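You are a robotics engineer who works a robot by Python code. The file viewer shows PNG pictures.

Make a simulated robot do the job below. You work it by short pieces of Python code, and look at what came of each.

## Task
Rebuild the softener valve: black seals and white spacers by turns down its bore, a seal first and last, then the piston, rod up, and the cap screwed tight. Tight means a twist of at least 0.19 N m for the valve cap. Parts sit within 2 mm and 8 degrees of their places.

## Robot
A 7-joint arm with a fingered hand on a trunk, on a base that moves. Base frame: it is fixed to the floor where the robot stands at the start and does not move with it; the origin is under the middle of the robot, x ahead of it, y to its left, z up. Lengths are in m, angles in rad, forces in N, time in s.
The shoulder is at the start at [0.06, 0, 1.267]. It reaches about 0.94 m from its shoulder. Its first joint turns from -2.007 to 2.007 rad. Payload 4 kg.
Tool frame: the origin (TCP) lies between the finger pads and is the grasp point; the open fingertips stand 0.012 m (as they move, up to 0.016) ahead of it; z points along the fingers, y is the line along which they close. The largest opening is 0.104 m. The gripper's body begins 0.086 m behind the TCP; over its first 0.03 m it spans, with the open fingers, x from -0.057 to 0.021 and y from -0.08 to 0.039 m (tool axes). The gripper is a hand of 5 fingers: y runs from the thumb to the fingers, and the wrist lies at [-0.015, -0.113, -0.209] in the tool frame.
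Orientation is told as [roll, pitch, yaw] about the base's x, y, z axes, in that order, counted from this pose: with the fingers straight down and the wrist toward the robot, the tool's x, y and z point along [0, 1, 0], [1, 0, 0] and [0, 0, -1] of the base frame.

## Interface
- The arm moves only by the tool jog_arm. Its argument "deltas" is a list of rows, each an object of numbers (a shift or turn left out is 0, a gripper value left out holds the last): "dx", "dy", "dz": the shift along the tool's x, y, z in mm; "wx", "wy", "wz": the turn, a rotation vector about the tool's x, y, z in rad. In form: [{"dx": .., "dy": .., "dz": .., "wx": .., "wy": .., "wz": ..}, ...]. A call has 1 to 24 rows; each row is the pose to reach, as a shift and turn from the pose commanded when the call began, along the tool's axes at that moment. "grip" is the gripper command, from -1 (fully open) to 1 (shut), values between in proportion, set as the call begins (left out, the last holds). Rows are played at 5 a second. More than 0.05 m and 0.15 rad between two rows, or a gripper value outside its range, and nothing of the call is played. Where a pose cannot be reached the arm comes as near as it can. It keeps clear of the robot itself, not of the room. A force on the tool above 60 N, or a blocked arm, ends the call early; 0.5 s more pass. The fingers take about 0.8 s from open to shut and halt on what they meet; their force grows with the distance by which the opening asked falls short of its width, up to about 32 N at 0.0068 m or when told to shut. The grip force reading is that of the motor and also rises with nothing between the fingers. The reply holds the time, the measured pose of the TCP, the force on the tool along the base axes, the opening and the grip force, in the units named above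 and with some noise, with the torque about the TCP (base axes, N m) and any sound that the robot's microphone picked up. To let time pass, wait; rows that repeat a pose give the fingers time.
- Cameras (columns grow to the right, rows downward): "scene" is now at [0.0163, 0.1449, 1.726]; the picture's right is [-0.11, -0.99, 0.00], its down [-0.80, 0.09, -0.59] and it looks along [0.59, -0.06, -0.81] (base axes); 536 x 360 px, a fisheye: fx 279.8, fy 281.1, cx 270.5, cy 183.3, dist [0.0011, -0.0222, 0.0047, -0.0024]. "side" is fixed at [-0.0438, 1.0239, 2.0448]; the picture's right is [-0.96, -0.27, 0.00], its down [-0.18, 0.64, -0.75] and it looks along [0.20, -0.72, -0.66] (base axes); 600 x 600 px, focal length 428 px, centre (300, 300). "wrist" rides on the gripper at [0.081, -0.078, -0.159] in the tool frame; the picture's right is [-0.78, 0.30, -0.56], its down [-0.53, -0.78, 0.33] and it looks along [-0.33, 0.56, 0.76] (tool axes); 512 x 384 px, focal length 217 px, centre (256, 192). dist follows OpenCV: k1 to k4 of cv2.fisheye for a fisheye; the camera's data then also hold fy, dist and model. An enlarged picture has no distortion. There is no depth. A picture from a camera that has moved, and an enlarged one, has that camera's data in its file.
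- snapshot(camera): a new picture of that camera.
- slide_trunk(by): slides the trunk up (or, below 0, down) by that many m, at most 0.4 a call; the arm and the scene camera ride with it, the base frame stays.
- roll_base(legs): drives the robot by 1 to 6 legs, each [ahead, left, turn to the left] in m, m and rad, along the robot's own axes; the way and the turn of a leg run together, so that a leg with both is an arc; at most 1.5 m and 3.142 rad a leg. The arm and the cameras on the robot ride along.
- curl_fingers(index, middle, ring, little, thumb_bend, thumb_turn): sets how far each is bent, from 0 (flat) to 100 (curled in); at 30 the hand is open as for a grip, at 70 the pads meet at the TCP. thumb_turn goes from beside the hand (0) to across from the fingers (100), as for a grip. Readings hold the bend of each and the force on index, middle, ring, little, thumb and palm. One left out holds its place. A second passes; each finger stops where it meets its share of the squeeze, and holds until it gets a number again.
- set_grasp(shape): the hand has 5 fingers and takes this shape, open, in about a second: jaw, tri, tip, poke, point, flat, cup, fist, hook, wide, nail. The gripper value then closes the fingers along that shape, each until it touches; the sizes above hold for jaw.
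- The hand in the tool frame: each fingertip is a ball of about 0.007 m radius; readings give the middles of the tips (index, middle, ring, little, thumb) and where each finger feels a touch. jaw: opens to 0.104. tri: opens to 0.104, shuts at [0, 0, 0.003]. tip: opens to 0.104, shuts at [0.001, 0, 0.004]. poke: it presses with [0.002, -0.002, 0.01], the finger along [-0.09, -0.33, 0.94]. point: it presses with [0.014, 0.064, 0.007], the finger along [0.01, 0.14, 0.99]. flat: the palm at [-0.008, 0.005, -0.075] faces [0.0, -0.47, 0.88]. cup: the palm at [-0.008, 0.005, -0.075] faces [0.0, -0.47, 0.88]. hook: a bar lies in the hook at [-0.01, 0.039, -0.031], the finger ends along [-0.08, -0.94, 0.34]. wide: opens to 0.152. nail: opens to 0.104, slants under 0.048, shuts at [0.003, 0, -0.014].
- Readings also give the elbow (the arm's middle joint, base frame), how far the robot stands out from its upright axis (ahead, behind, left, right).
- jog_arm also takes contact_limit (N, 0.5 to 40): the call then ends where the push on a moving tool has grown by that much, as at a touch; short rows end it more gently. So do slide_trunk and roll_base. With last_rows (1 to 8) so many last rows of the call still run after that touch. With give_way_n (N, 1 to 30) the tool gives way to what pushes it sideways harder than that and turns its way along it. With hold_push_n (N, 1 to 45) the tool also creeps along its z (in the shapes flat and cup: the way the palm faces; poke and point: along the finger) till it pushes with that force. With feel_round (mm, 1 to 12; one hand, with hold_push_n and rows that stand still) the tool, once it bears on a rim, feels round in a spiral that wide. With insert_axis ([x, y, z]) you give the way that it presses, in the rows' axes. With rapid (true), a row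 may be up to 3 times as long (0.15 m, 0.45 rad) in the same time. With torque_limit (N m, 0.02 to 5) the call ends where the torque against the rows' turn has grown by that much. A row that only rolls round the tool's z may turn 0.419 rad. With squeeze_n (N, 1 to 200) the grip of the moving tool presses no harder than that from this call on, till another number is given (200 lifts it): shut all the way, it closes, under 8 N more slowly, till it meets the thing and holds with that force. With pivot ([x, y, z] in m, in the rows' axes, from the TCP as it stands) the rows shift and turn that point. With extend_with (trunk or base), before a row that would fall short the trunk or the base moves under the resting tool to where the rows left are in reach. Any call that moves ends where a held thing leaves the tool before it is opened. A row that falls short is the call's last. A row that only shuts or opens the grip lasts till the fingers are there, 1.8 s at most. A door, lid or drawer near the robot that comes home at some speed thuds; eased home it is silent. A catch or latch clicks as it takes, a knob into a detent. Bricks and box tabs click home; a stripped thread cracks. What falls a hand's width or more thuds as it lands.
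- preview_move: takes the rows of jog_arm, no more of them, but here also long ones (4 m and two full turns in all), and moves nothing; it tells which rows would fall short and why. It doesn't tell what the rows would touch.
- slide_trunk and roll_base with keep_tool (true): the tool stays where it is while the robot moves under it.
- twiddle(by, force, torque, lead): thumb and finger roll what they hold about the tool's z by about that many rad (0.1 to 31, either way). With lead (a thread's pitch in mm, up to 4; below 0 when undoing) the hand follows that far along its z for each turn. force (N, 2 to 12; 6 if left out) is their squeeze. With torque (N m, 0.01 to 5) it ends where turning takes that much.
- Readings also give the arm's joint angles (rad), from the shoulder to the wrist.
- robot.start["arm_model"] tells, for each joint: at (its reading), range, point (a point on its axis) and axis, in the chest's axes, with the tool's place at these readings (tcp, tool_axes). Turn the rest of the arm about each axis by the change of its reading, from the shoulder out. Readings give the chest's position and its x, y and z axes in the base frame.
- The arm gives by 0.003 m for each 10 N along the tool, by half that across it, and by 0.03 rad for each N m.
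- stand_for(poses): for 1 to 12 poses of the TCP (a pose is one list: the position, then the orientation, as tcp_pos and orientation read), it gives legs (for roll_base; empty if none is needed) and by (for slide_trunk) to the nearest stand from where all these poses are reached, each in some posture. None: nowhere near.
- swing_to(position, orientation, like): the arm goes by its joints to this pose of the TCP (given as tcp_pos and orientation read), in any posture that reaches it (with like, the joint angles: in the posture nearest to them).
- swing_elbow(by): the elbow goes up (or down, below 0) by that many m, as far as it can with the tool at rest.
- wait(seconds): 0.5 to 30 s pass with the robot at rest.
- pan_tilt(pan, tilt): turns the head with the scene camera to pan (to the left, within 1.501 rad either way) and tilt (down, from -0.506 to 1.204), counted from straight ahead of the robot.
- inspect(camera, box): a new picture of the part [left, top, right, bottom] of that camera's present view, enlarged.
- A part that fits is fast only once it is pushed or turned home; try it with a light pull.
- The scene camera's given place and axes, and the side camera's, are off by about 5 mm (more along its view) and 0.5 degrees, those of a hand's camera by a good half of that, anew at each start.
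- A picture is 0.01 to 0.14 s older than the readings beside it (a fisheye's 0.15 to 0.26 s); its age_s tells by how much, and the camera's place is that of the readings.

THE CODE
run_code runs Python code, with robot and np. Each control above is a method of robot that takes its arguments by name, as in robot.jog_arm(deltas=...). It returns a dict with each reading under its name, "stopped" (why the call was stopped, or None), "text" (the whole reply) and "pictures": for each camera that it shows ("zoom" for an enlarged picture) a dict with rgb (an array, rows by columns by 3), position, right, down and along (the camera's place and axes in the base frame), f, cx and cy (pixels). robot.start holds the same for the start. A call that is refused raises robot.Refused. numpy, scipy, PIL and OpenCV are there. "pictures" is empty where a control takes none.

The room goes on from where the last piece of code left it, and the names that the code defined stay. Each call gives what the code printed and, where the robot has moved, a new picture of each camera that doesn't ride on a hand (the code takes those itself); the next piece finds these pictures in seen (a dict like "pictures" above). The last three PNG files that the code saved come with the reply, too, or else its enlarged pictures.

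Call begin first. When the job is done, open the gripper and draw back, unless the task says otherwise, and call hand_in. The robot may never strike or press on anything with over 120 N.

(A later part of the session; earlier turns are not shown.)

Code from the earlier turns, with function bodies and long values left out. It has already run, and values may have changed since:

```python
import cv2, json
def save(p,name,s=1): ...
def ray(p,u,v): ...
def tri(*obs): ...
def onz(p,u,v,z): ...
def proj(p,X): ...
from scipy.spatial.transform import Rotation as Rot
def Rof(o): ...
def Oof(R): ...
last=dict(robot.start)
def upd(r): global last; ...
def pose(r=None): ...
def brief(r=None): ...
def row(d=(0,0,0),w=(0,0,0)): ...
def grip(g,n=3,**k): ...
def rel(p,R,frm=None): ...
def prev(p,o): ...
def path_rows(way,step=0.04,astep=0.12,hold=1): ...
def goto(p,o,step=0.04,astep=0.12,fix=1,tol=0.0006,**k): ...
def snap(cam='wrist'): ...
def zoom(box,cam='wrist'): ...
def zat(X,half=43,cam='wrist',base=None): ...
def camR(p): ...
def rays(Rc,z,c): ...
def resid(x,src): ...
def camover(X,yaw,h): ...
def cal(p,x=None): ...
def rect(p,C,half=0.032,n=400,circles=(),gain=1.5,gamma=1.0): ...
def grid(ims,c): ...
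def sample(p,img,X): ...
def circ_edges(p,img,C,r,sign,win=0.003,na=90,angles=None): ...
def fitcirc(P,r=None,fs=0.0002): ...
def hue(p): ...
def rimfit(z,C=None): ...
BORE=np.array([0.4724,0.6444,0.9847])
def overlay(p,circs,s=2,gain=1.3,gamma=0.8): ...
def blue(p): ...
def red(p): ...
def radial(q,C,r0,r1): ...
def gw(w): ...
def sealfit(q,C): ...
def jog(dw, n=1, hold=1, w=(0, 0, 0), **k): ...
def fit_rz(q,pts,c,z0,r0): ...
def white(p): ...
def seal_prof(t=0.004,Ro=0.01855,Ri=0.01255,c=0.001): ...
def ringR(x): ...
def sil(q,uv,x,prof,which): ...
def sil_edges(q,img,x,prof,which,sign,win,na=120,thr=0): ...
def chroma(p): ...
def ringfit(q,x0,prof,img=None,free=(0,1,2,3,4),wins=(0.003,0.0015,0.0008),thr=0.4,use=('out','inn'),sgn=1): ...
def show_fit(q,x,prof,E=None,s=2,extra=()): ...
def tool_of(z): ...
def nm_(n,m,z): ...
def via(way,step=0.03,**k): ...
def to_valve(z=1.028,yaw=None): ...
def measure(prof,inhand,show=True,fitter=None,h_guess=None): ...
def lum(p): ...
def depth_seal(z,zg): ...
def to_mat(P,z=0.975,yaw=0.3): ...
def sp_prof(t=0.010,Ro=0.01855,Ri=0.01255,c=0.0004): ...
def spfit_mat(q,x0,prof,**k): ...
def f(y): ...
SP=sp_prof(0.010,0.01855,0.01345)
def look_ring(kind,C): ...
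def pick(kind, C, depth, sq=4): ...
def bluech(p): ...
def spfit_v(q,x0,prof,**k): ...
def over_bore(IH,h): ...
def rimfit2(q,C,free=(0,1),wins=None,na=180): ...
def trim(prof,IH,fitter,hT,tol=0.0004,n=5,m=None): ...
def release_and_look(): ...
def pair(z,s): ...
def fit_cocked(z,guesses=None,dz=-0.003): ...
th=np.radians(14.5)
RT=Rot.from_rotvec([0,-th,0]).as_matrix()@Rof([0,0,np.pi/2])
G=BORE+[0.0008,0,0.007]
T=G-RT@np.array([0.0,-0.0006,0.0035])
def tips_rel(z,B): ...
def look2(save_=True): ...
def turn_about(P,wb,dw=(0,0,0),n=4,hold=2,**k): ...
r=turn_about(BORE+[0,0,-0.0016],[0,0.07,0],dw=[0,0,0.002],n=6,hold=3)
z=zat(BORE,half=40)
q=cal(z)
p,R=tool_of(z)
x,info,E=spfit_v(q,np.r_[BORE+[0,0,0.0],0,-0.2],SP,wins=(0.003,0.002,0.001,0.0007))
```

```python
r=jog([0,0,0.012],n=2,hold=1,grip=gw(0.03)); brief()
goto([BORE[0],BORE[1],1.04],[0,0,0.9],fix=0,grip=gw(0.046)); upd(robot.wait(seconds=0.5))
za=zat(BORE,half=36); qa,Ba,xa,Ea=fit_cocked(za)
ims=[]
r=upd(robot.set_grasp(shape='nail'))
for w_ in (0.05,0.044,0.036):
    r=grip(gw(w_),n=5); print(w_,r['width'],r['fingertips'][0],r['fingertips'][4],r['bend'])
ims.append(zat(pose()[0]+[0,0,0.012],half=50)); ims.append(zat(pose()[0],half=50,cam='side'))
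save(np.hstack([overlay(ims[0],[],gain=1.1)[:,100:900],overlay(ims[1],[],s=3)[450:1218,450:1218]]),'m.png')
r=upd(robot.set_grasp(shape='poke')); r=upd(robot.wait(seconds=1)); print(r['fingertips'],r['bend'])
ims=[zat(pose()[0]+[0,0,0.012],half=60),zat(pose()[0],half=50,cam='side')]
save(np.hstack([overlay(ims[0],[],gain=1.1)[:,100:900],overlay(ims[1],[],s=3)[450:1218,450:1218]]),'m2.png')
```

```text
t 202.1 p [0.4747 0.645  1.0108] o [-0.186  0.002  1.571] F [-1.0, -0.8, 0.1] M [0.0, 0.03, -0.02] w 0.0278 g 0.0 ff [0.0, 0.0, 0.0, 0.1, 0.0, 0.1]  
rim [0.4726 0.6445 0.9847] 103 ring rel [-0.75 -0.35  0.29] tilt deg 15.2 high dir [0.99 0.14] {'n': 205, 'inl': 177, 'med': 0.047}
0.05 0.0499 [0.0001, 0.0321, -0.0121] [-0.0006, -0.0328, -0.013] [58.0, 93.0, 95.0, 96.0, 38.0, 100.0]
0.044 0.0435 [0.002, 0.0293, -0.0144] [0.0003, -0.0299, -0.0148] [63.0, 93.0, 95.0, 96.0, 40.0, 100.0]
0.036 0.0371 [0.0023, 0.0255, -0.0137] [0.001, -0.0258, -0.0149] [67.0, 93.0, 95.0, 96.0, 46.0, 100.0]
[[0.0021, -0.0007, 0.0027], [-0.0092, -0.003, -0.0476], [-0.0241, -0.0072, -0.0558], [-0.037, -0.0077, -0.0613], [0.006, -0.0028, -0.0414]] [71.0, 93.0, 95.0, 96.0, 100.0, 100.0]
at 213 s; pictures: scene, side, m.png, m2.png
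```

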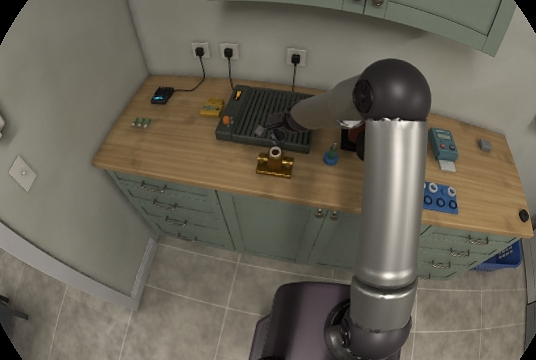

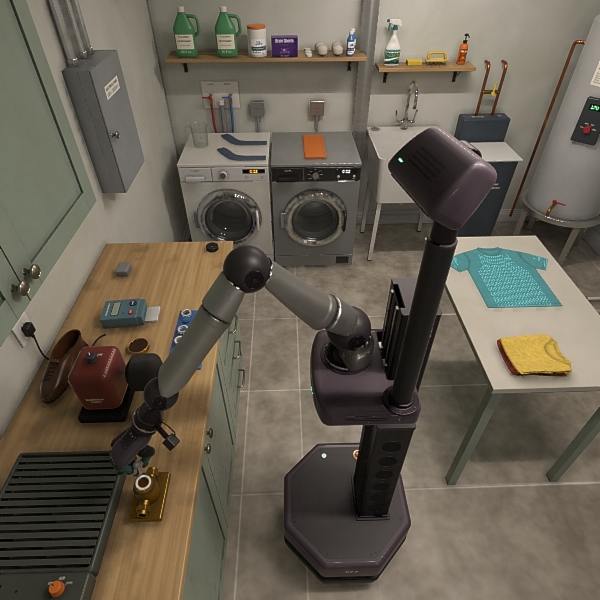

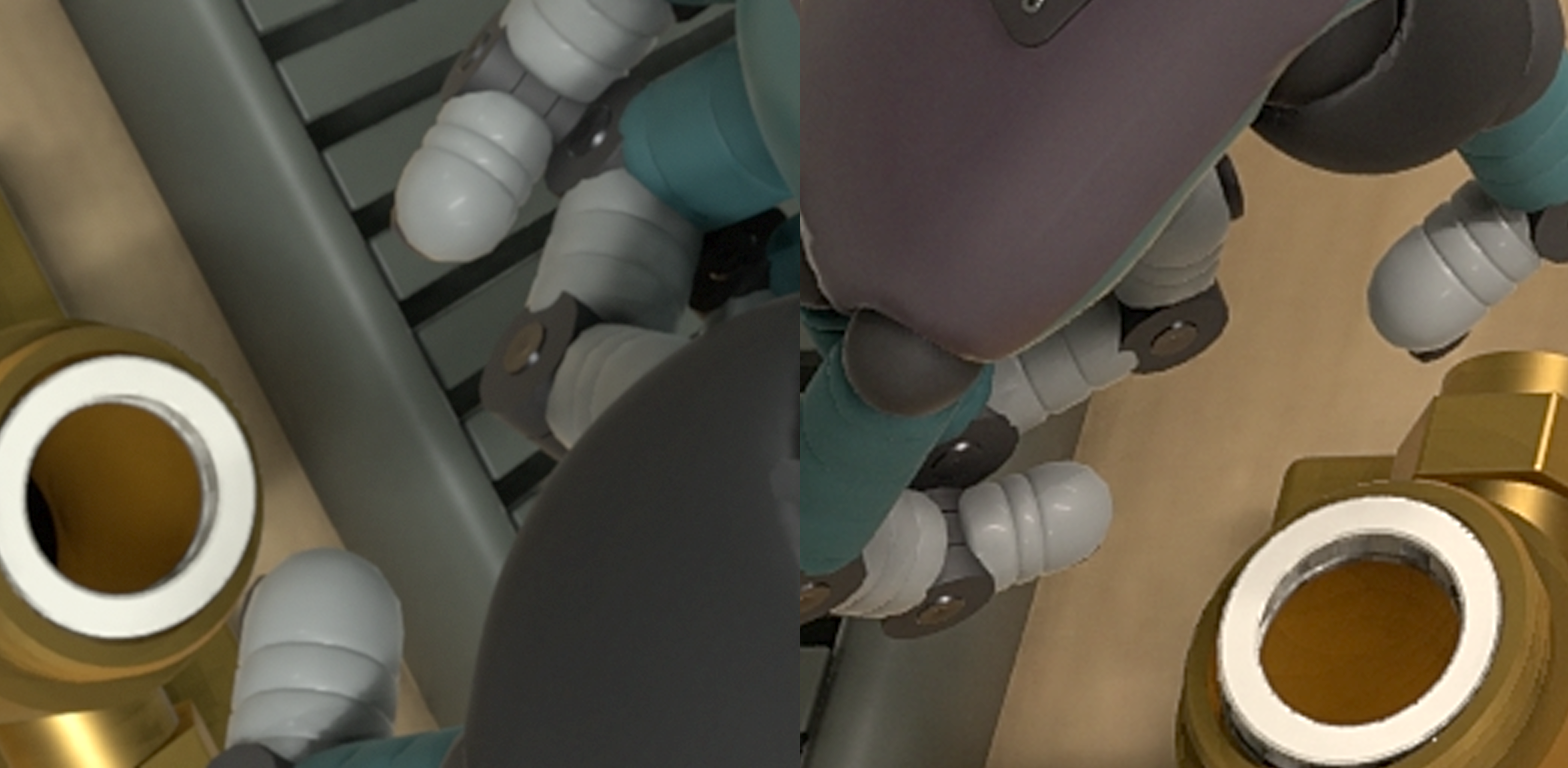

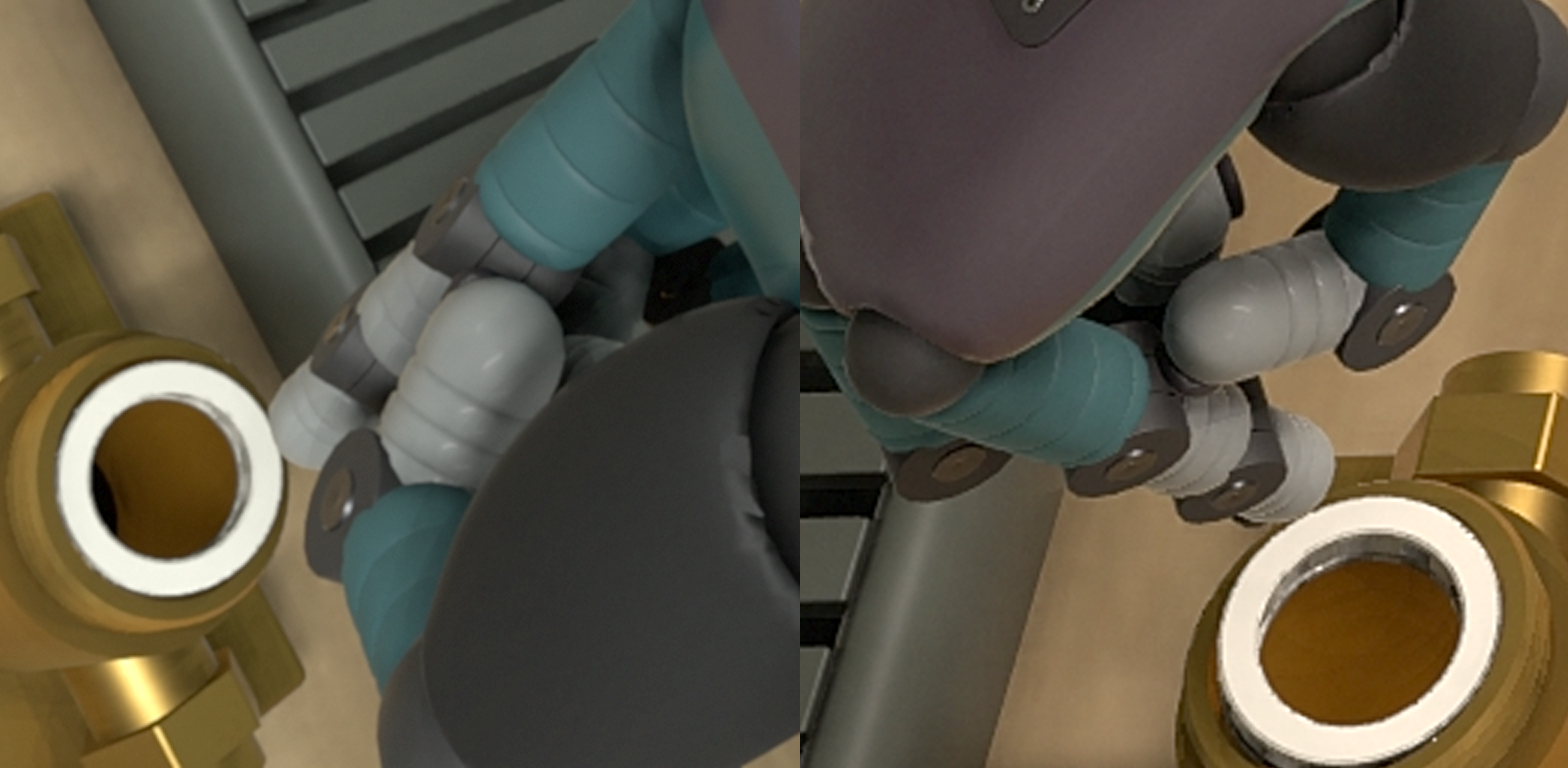

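```python
ya=0.12; u=np.array([np.cos(ya),np.sin(ya),0])
RP=Rof([0,0,ya])@Rot.from_rotvec([-0.2,0,0]).as_matrix()
print('finger dir',RP@np.array([-0.09,-0.33,0.94]))
TIP=np.array([0.002,-0.0007,0.0027])
def ball(): p,R=pose(); return ((p+R@np.array(last['fingertips'][0])-BORE)*1000).round(1)
T=BORE-u*0.002-RP@TIP
goto(T+[0,0,0.045],RP,fix=0)
goto(T+[0,0,0.016],RP,step=0.01,fix=0); goto(T+[0,0,0.016],RP,fix=0); brief(); print(ball(),last['elbow'])
z,B,d=look2()
```

```text
finger dir [-0.1249 -0.1057 -0.9868]
t 217.4 p [0.4684 0.6433 1.0049] o [-0.002 -0.203  0.123] F [-0.6, 0.4, 0.8] M [-0.02, -0.03, 0.01] w 0.0006 g 0.1 ff [0.0, 0.0, 0.0, 0.0, 0.0, 0.1]  
[-4.4  1.  17.4] [0.0312, 0.5637, 1.3802]
rim [0.4691 0.6467 0.9847] 72 [0.4683 0.647  0.9859] tool rel (pic) [ 0.  -2.7 18.7] (arm) [-4.  -1.1 20.2] tips [array([-0.4, -0.6, 15.9]), array([-11.7,   2.1,  58.7])]
at 217 s; pictures: scene, side, m.png
```

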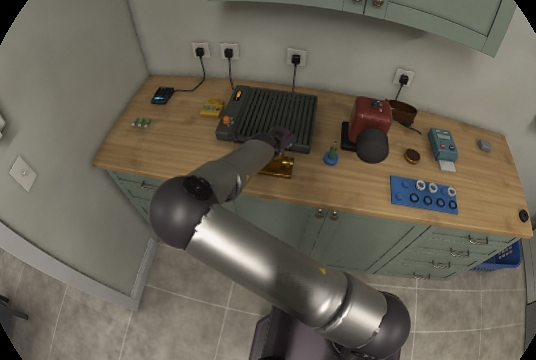

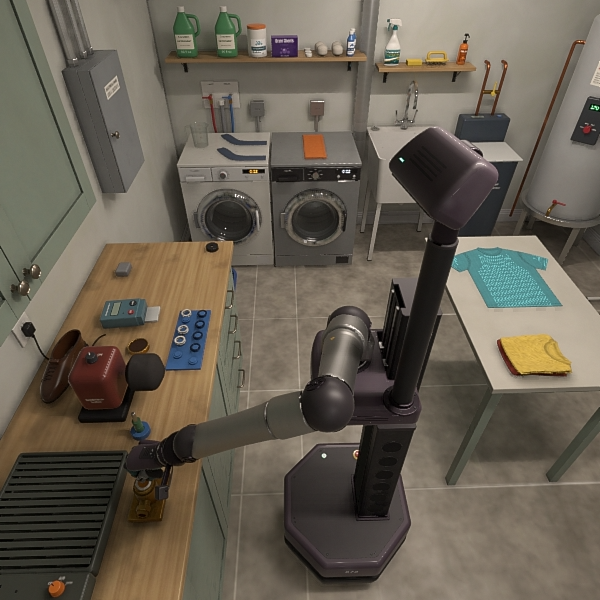

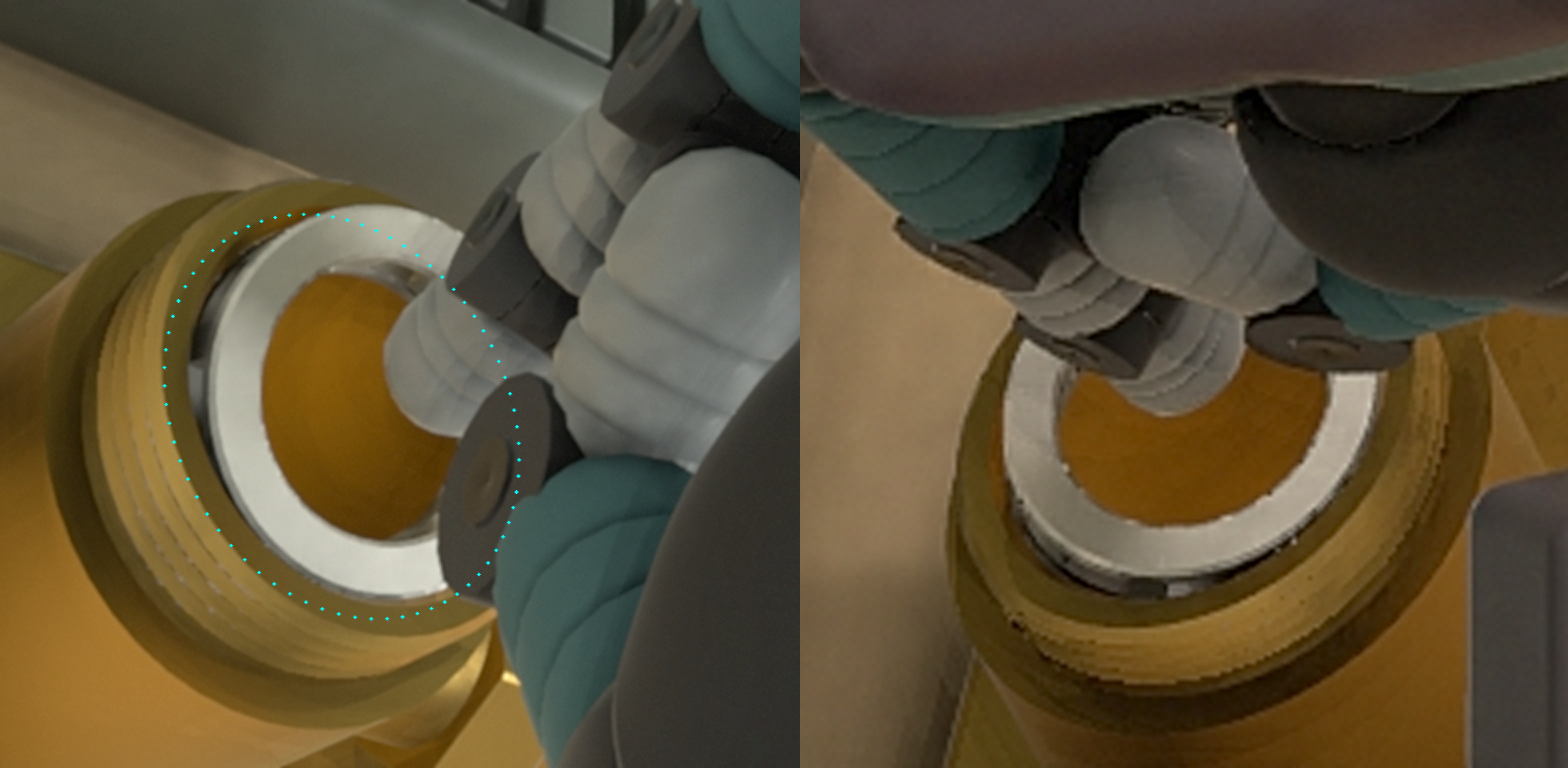

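```python
r=jog([0.0012,-0.001,-0.008],n=3,hold=1,contact_limit=2); print(ball(),r['stopped'],r['finger forces'])
for i in range(4):
    r=jog([0,0,-0.0033],n=2,hold=2,contact_limit=2); print(ball(),r['stopped'],r['finger forces'],r.get('mean force'),r.get('touch'))
    if r['stopped'] or max(r['finger forces'])>0.5: break
z=zat(BORE,half=40); s=zat(BORE,half=50,cam='side'); save(pair(z,s),'m.png')
```

```text
[-1.4 -0.2  9.6] None [0.0, 0.0, 0.0, 0.0, 0.1, 0.1]
[-1.7 -1.4  5.3] None [0.1, 0.0, 0.0, 0.0, 0.1, 0.0] [-0.17, 0.26, 0.17] None
[-2.6 -1.3  1.8] None [0.0, 0.0, 0.0, 0.1, 0.0, 0.1] [-0.1, 0.18, -0.49] None
[-2.1  0.7 -0.8] None [0.0, 0.1, 0.1, 0.0, 0.0, 0.0] [0.11, -0.46, 0.04] None
[-1.1  0.5 -5.1] None [0.1, 0.1, 0.1, 0.1, 0.1, 0.1] [0.27, -0.01, 0.03] None
at 222 s; pictures: scene, side, m.png
```

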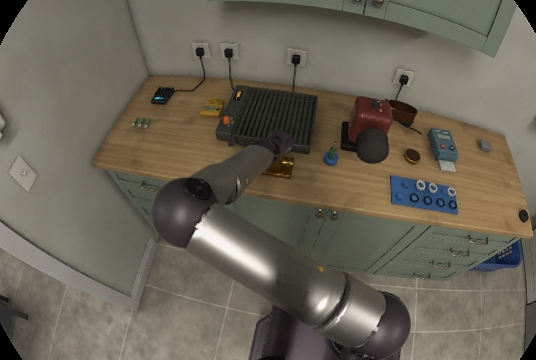

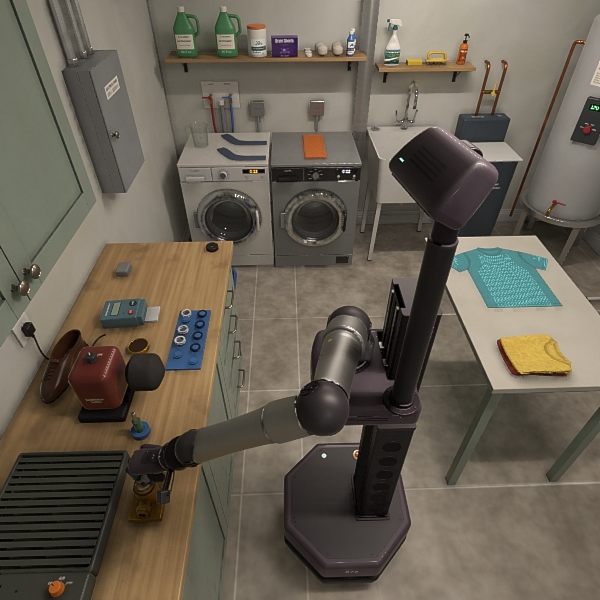

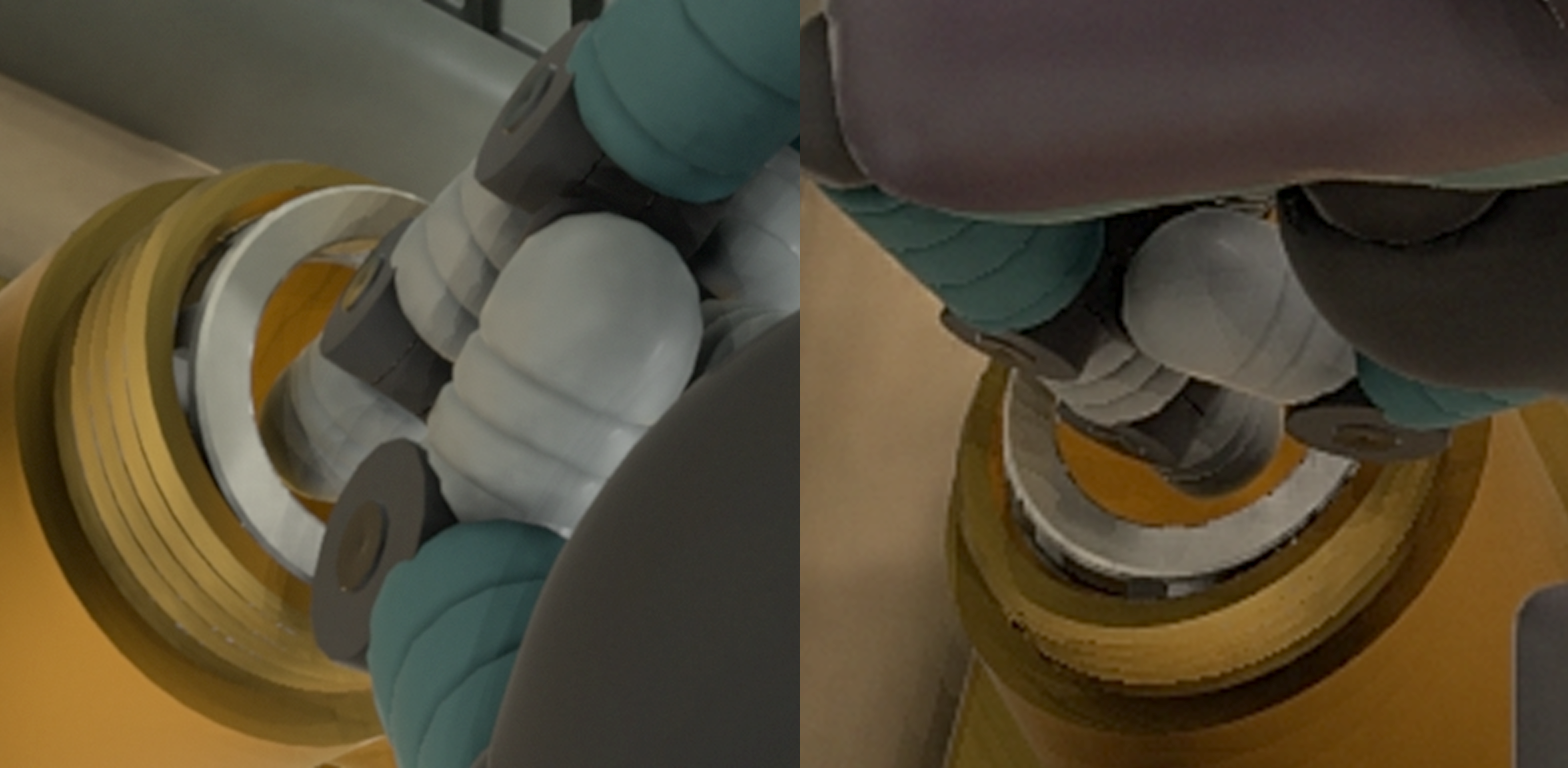

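```python
ims=[]
for i in range(9):
    r=jog(-u*0.001,n=1,hold=3,contact_limit=3); print(ball(),r['stopped'],r['finger forces'],r.get('mean force'),r.get('touch'))
    ims.append(cv2.resize(overlay(zat(BORE,half=36),[],s=1),(384,288)))
    if r['stopped'] or max(r['finger forces'])>1.5: break
save(grid(ims[-6:],3),'m.png')
```

```text
[-2.3  0.1 -3.9] None [0.0, 0.1, 0.0, 0.0, 0.0, 0.1] [0.1, -0.2, -0.38] None
[-5.4  0.5 -5.7] None [0.0, 0.1, 0.0, 0.0, 0.0, 0.0] [0.01, -0.07, 0.06] None
[-6.2 -0.8 -4.3] None [0.0, 0.0, 0.0, 0.0, 0.0, 0.1] [0.0, -0.2, 0.14] None
[-5.5 -1.3 -3.7] None [0.0, 0.0, 0.0, 0.0, 0.1, 0.0] [-0.11, 0.15, -0.04] None
[-7.4  0.5 -4.3] None [0.1, 0.1, 0.0, 0.1, 0.1, 0.0] [0.33, -0.12, 0.1] None
[-7.2 -2.  -4.1] None [0.3, 0.0, 0.0, 0.0, 0.0, 0.1] [0.01, -0.49, 0.09] None
[-7.7 -2.3 -4. ] None [0.7, 0.1, 0.0, 0.1, 0.0, 0.0] [0.86, 0.5, -0.15] [[0.0023, -0.0042, 0.0045], None, None, None, None]
[-8.6 -2.6 -3.7] None [2.6, 0.0, 0.1, 0.1, 0.0, 0.0] [2.63, 0.22, 0.29] [[0.0015, -0.0051, 0.003], None, None, None, None]
at 230 s; pictures: scene, side, m.png
```

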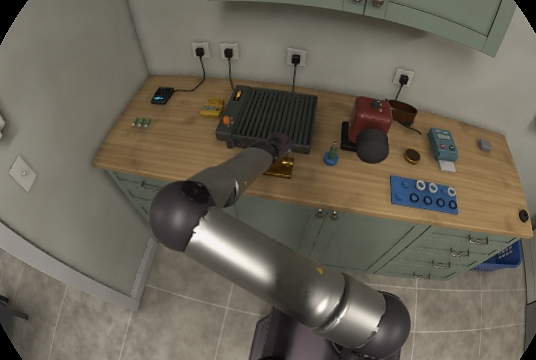

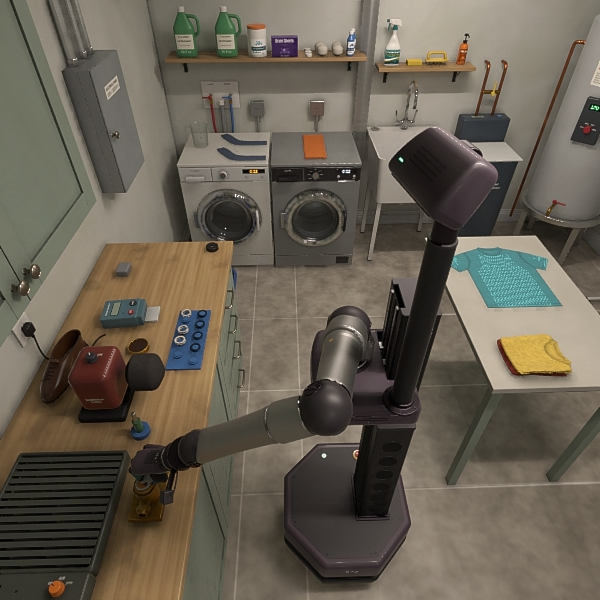

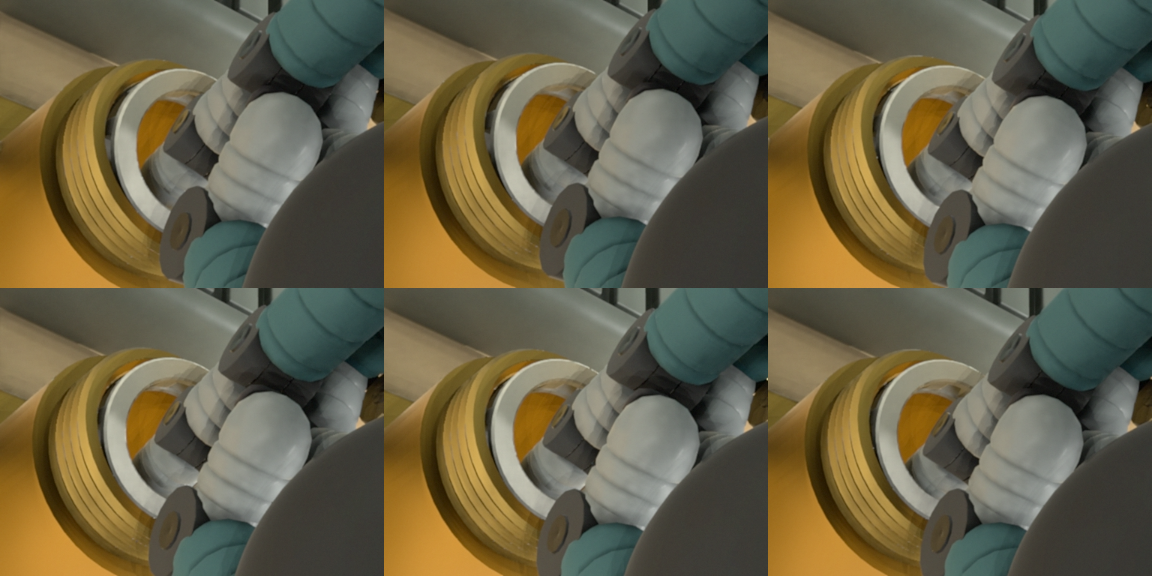

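```python
ims=[]
for i in range(4):
    r=jog([0,0,0.001],n=1,hold=3,contact_limit=4); print(ball(),r['stopped'],r['finger forces'],r.get('mean force'),r.get('touch'))
    z=zat(BORE,half=36); s=zat(BORE,half=50,cam='side')
    ims.append(np.vstack([cv2.resize(overlay(z,[],s=1),(384,288)),overlay(s,[],s=2)[400:784,410:794]]))
    if r['stopped'] or max(r['finger forces'])<0.5: break
save(grid(ims,4),'m.png')
```

```text
[-9.4 -2.2 -3. ] None [1.8, 0.1, 0.0, 0.0, 0.0, 0.1] [1.31, 0.68, 0.02] [[0.0023, -0.0047, 0.0022], None, None, None, None]
[-7.6 -1.1 -2.6] None [1.4, 0.0, 0.1, 0.1, 0.1, 0.0] [1.15, 0.16, -0.26] [[0.0007, -0.0043, 0.0027], None, None, None, None]
[-8.3 -1.6 -2. ] None [2.1, 0.0, 0.0, 0.0, 0.0, 0.0] [1.68, 0.31, -0.21] [[0.002, -0.0055, 0.0016], None, None, None, None]
[-8.4 -1.1  0.1] None [1.2, 0.0, 0.0, 0.0, 0.0, 0.0] [1.25, 0.1, 0.04] [[0.0015, -0.0045, 0.0031], None, None, None, None]
at 236 s; pictures: scene, side, m.png
```

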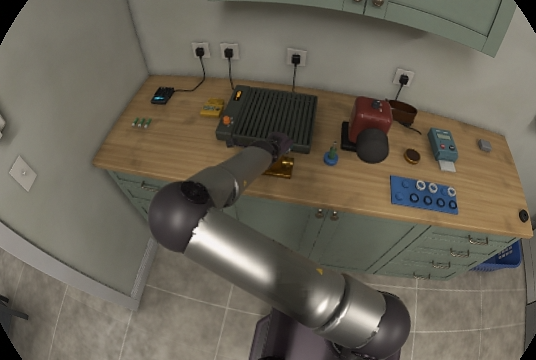

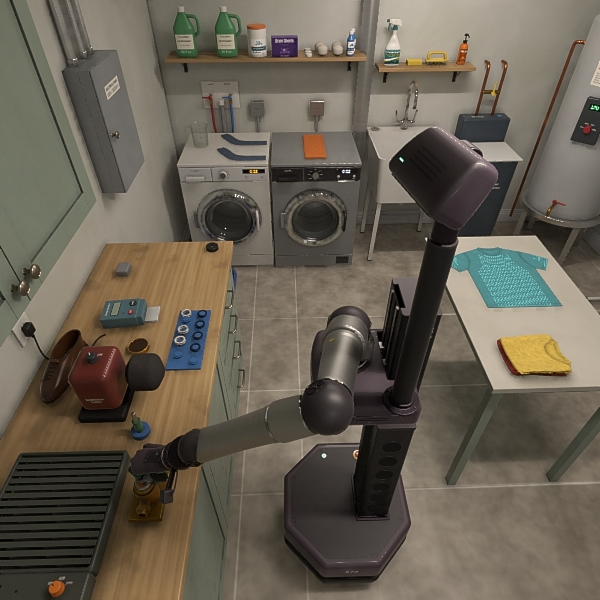

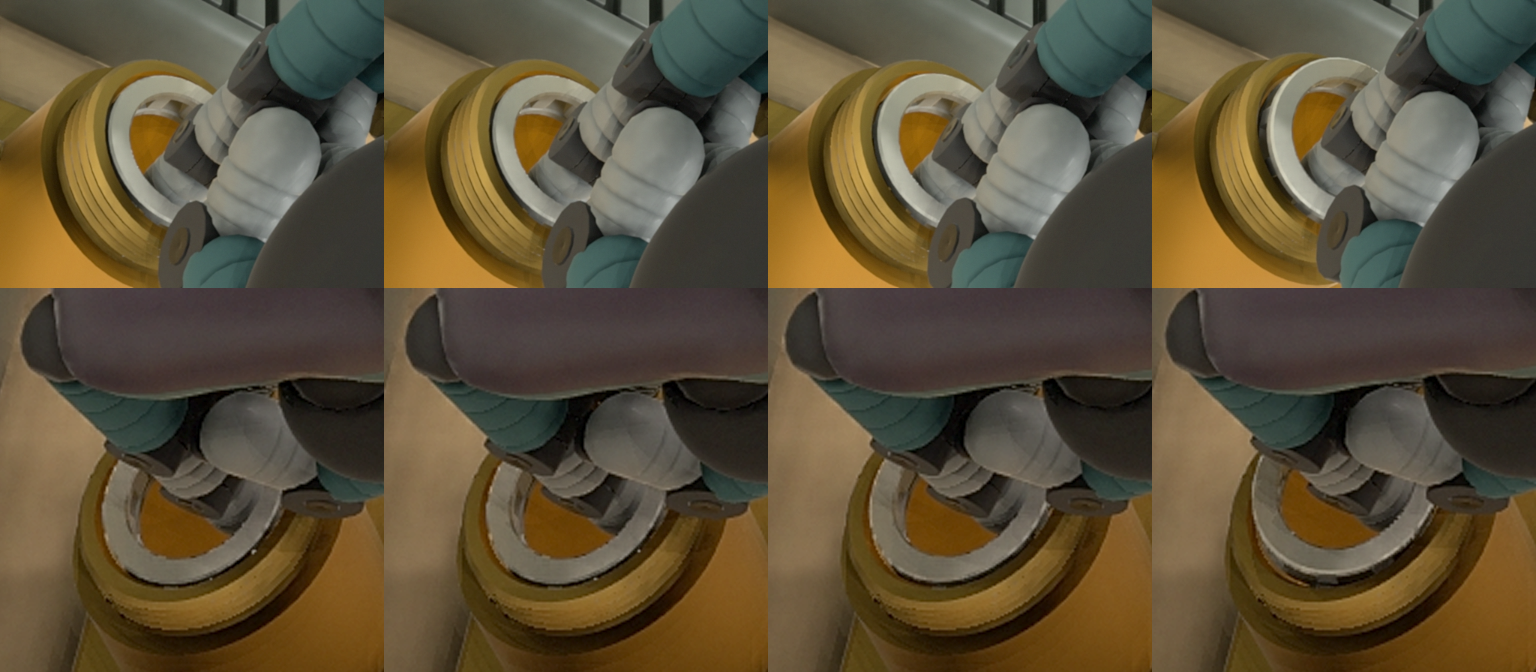

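```python
ims=[]
for i,dz in enumerate([0.002,0.002,0.002,0.003]):
    r=jog([0,0,-dz],n=3,hold=2,contact_limit=4); print(ball(),r['stopped'],r['finger forces'],r.get('mean force'),r.get('touch'))
    z=zat(BORE,half=36); s=zat(BORE,half=50,cam='side')
    ims.append(np.vstack([cv2.resize(overlay(z,[],s=1),(384,288)),overlay(s,[],s=2)[400:784,410:794]]))
    if r['stopped'] or max(r['finger forces'])<0.3 or max(r['finger forces'])>4: break
save(grid(ims,4),'m.png')
```

```text
[-9.  -0.3 -2.8] None [2.3, 0.1, 0.0, 0.0, 0.0, 0.0] [1.7, 0.34, 0.56] [[0.0018, -0.0052, 0.0022], None, None, None, None]
[-9.4  0.7 -1.8] stopped in row 5: the force on the tool changed by as much as was asked; the commanded pose now lies on the row's line, as far along as the tool got [6.4, 0.1, 0.0, 0.0, 0.0, 0.0] [6.27, -1.03, 1.01] [[0.0051, -0.0084, -0.0001], None, None, None, None]
at 240 s; pictures: scene, side, m.png
```

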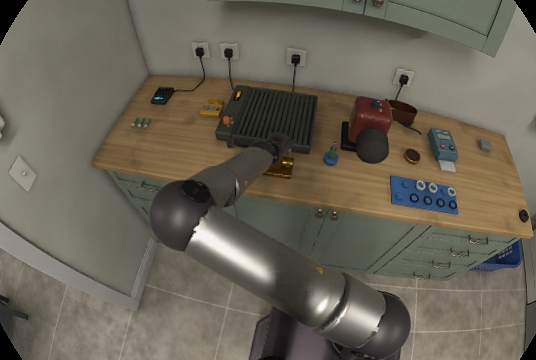

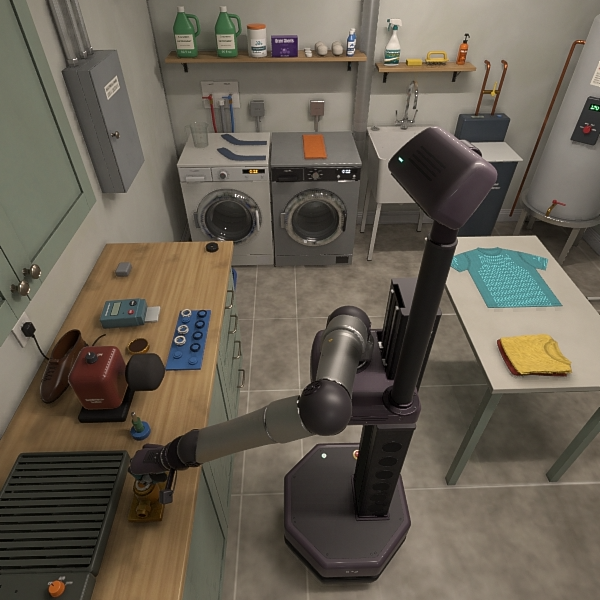

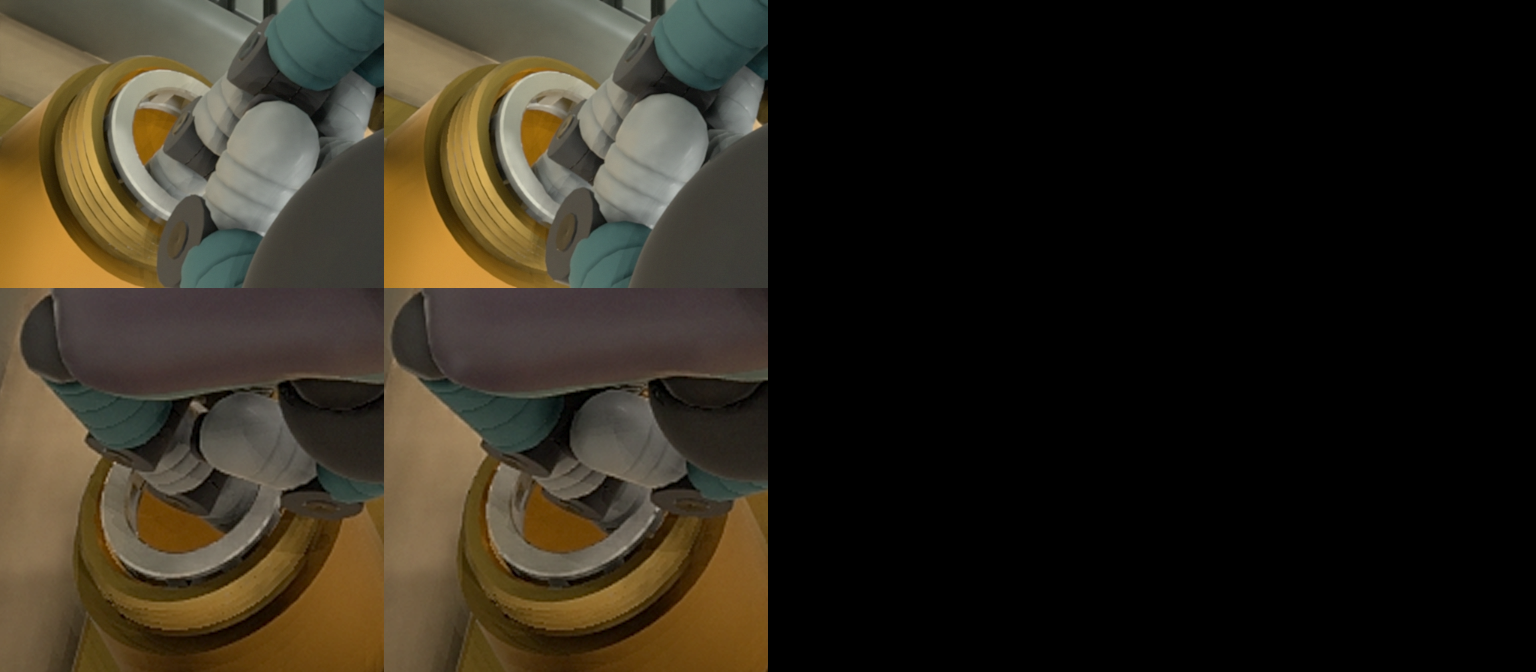

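```python
ims=[]
def st():
    r=last; print(ball(),r['stopped'],r['finger forces'],r.get('mean force'),r.get('touch'))
    z=zat(BORE,half=36); s=zat(BORE,half=50,cam='side')
    ims.append(np.vstack([cv2.resize(overlay(z,[],s=1),(384,288)),overlay(s,[],s=2)[400:784,410:794]]))
for i in range(4):
    f=last['finger forces'][0]
    du=np.clip((f-2.2)*0.0003,-0.0005,0.0012)
    r=jog(u*du+[0,0,-0.002 if i else -0.0005],n=3,hold=2,contact_limit=5); st()
    if max(r['finger forces'])<0.3 or max(r['finger forces'])>8: break
save(grid(ims,4),'m.png')
```

```text
[-9.7  0.3 -2.3] None [5.0, 0.0, 0.0, 0.0, 0.1, 0.1] [5.67, 0.3, -0.52] [[0.0026, -0.0087, -0.0004], None, None, None, None]
[-9.7  0.4 -3.5] None [3.4, 0.0, 0.0, 0.2, 0.0, 0.1] [3.99, 0.22, 0.56] [[0.0028, -0.009, 0.0003], None, None, None, None]
[-9.4 -0.5 -5.3] None [5.7, 0.0, 0.0, 0.1, 0.1, 0.0] [5.02, 0.81, 1.46] [[0.0037, -0.0101, -0.0013], None, None, None, None]
[-8.5 -0.8 -7.6] None [5.2, 0.0, 0.1, 0.0, 0.1, 0.1] [4.49, 0.34, 1.44] [[0.0043, -0.0097, -0.001], None, None, None, None]
at 248 s; pictures: scene, side, m.png
```

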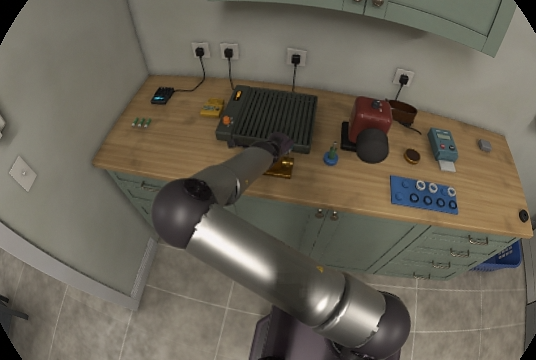

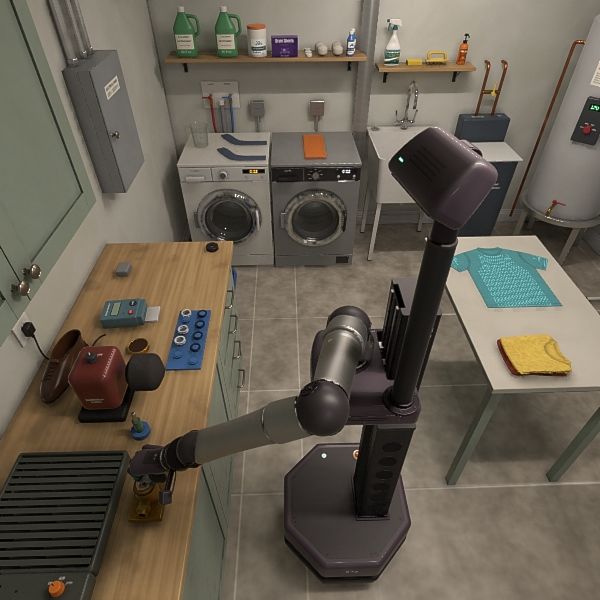

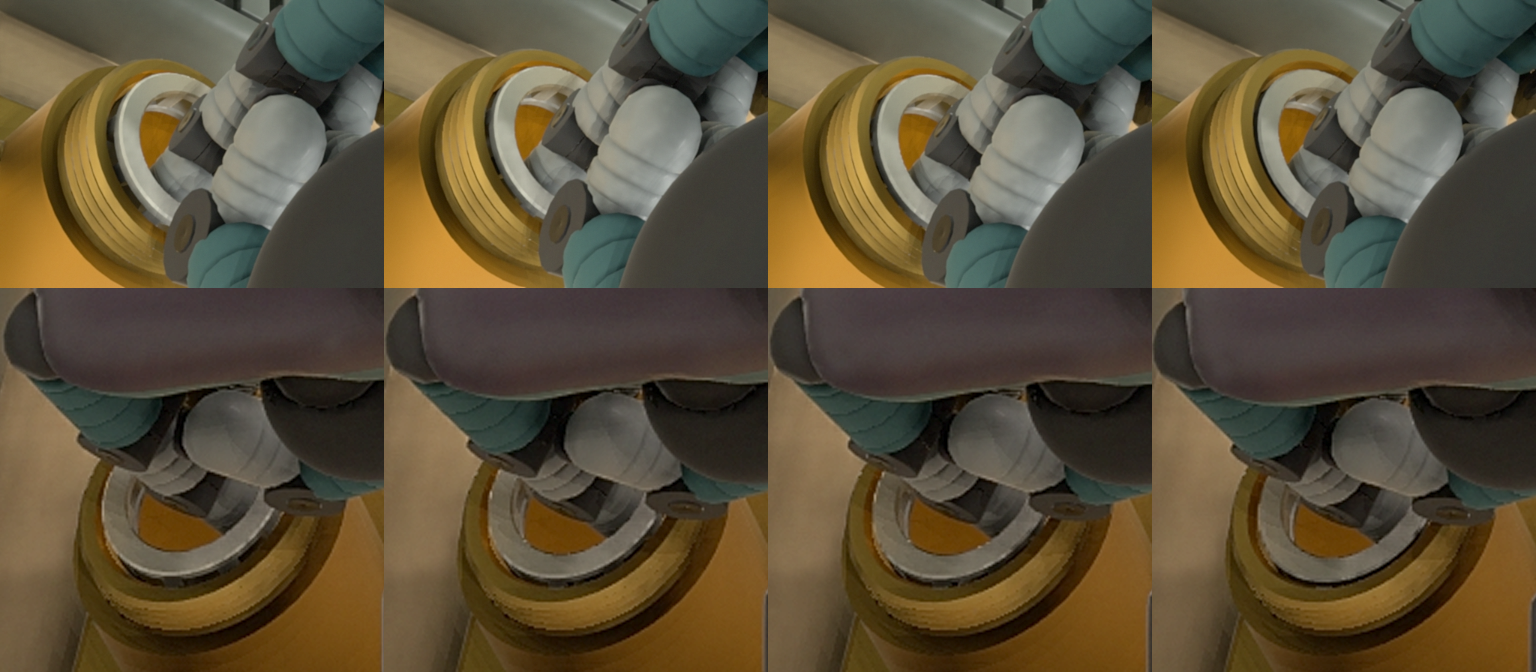

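```python
ims=[]
r=jog(u*0.007,n=1,hold=3); st()
r=jog([0,0,0.035],n=4,hold=1,contact_limit=3); brief()
goto(camover(BORE,0.6,1.05)+np.array([-0.06,0.01,0.0]),[0,0,0.4],fix=0)
goto(camover(BORE,0.6,1.05),[0,0,0.6],fix=0); upd(robot.wait(seconds=0.5))
z=zat(BORE,half=44); save(overlay(z,[],gain=1.2),'z1.png')
```

```text
[-9.3  2.1 -7.9] None [1.3, 0.1, 0.1, 0.1, 0.0, 0.1] [1.72, -0.05, -0.13] [[0.0048, -0.0149, -0.0028], None, None, None, None]
t 251.0 p [0.4741 0.6429 1.013 ] o [-0.001 -0.204  0.12 ] F [-0.1, -0.7, -0.2] M [0.01, 0.01, 0.04] w 0.0006 g 0.1 ff [0.0, 0.1, 0.0, 0.0, 0.1, 0.0]
at 254 s; pictures: scene, side, z1.png
```

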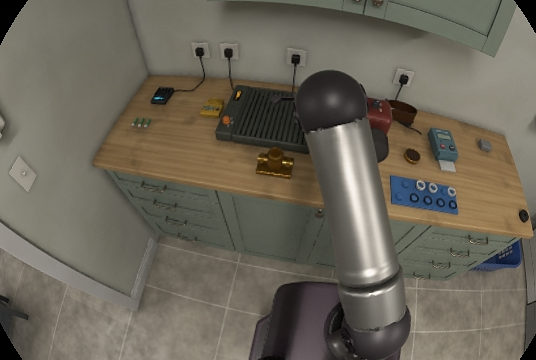

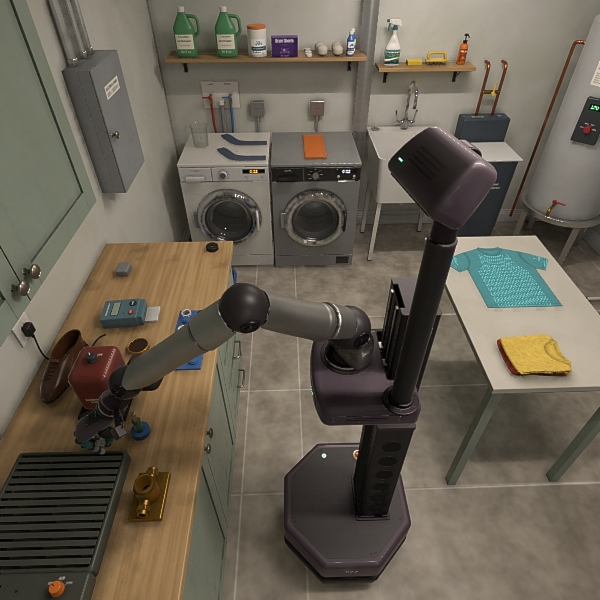

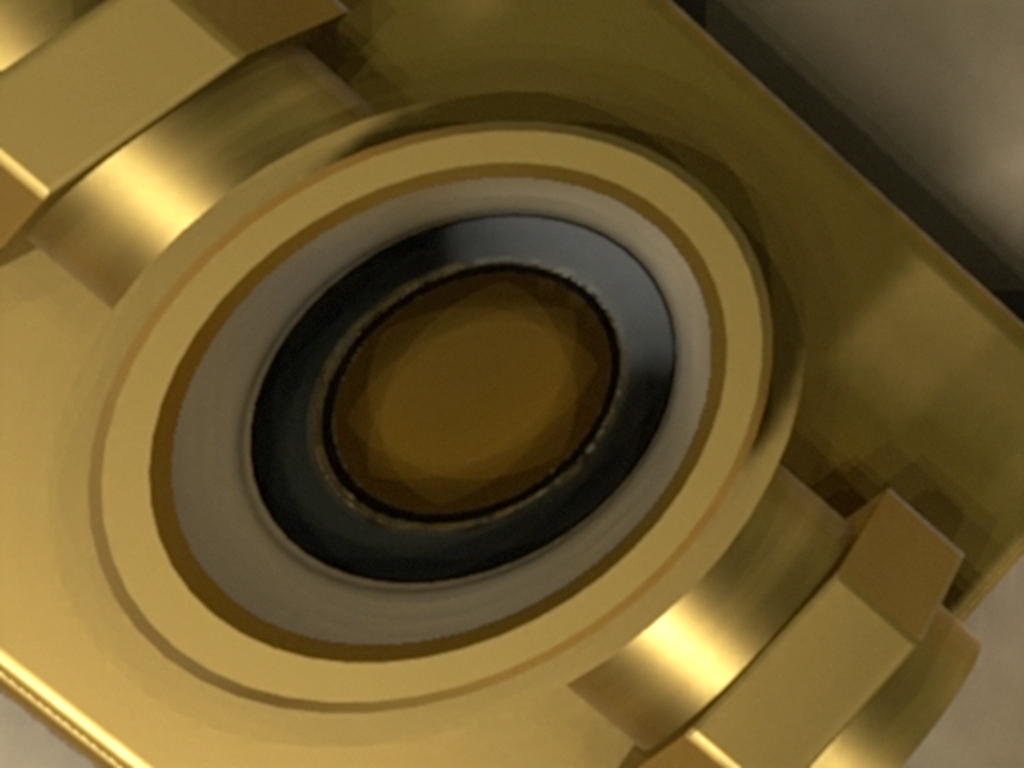

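```python
def top_fit(z,zg,Ro,Ri,img=None,sgn=1,use=('out','inn')):
    q=cal(z); B,ib,_=rimfit2(q,BORE,free=(0,1,2))
    pr=dict(out=[(Ro,0)],inn=[(Ri,0)])
    x,info,E=ringfit(q,np.r_[B[:2],B[2]+zg,0,0],pr,img=red(q) if img is None else img(q),wins=(0.0012,0.0007,0.0005),thr=0.1,sgn=sgn,use=use)
    print('rim',B.round(4),ib['inl'],'top rel',((x[:3]-B)*1000).round(2),'tilt',x[3:].round(3),info)
    return q,B,x,E,pr
q,B,x,E,pr=top_fit(z,-0.049,0.0185,0.0135,use=('out',))
a=rect(q,B+[0,0,-0.049],half=0.028,n=600,circles=[0.0135,0.0185],gain=1.3,gamma=0.55)
goto([0.53,0.635,1.05],[0,0,0.6],fix=0); upd(robot.wait(seconds=0.5))
z2=zat(BORE,half=40); q2_=cal(z2); B2,_,_=rimfit2(q2_,BORE,free=(0,1,2)); print(B2,q2_['position']-B2)
b=rect(q2_,B2+[0,0,-0.049],half=0.028,n=600,circles=[0.0135,0.0185],gain=1.3,gamma=0.55)
save(np.hstack([a,b]),'m.png')
```

```text
rim [0.4725 0.6445 0.985 ] 270 top rel [  0.56   0.47 -51.43] tilt [-0.089 -0.029] {'n': 120, 'inl': 117, 'med': 0.022}
[0.4723 0.6453 0.9855] [-0.0507  0.0094  0.2241]
at 255 s; pictures: scene, side, m.png
```

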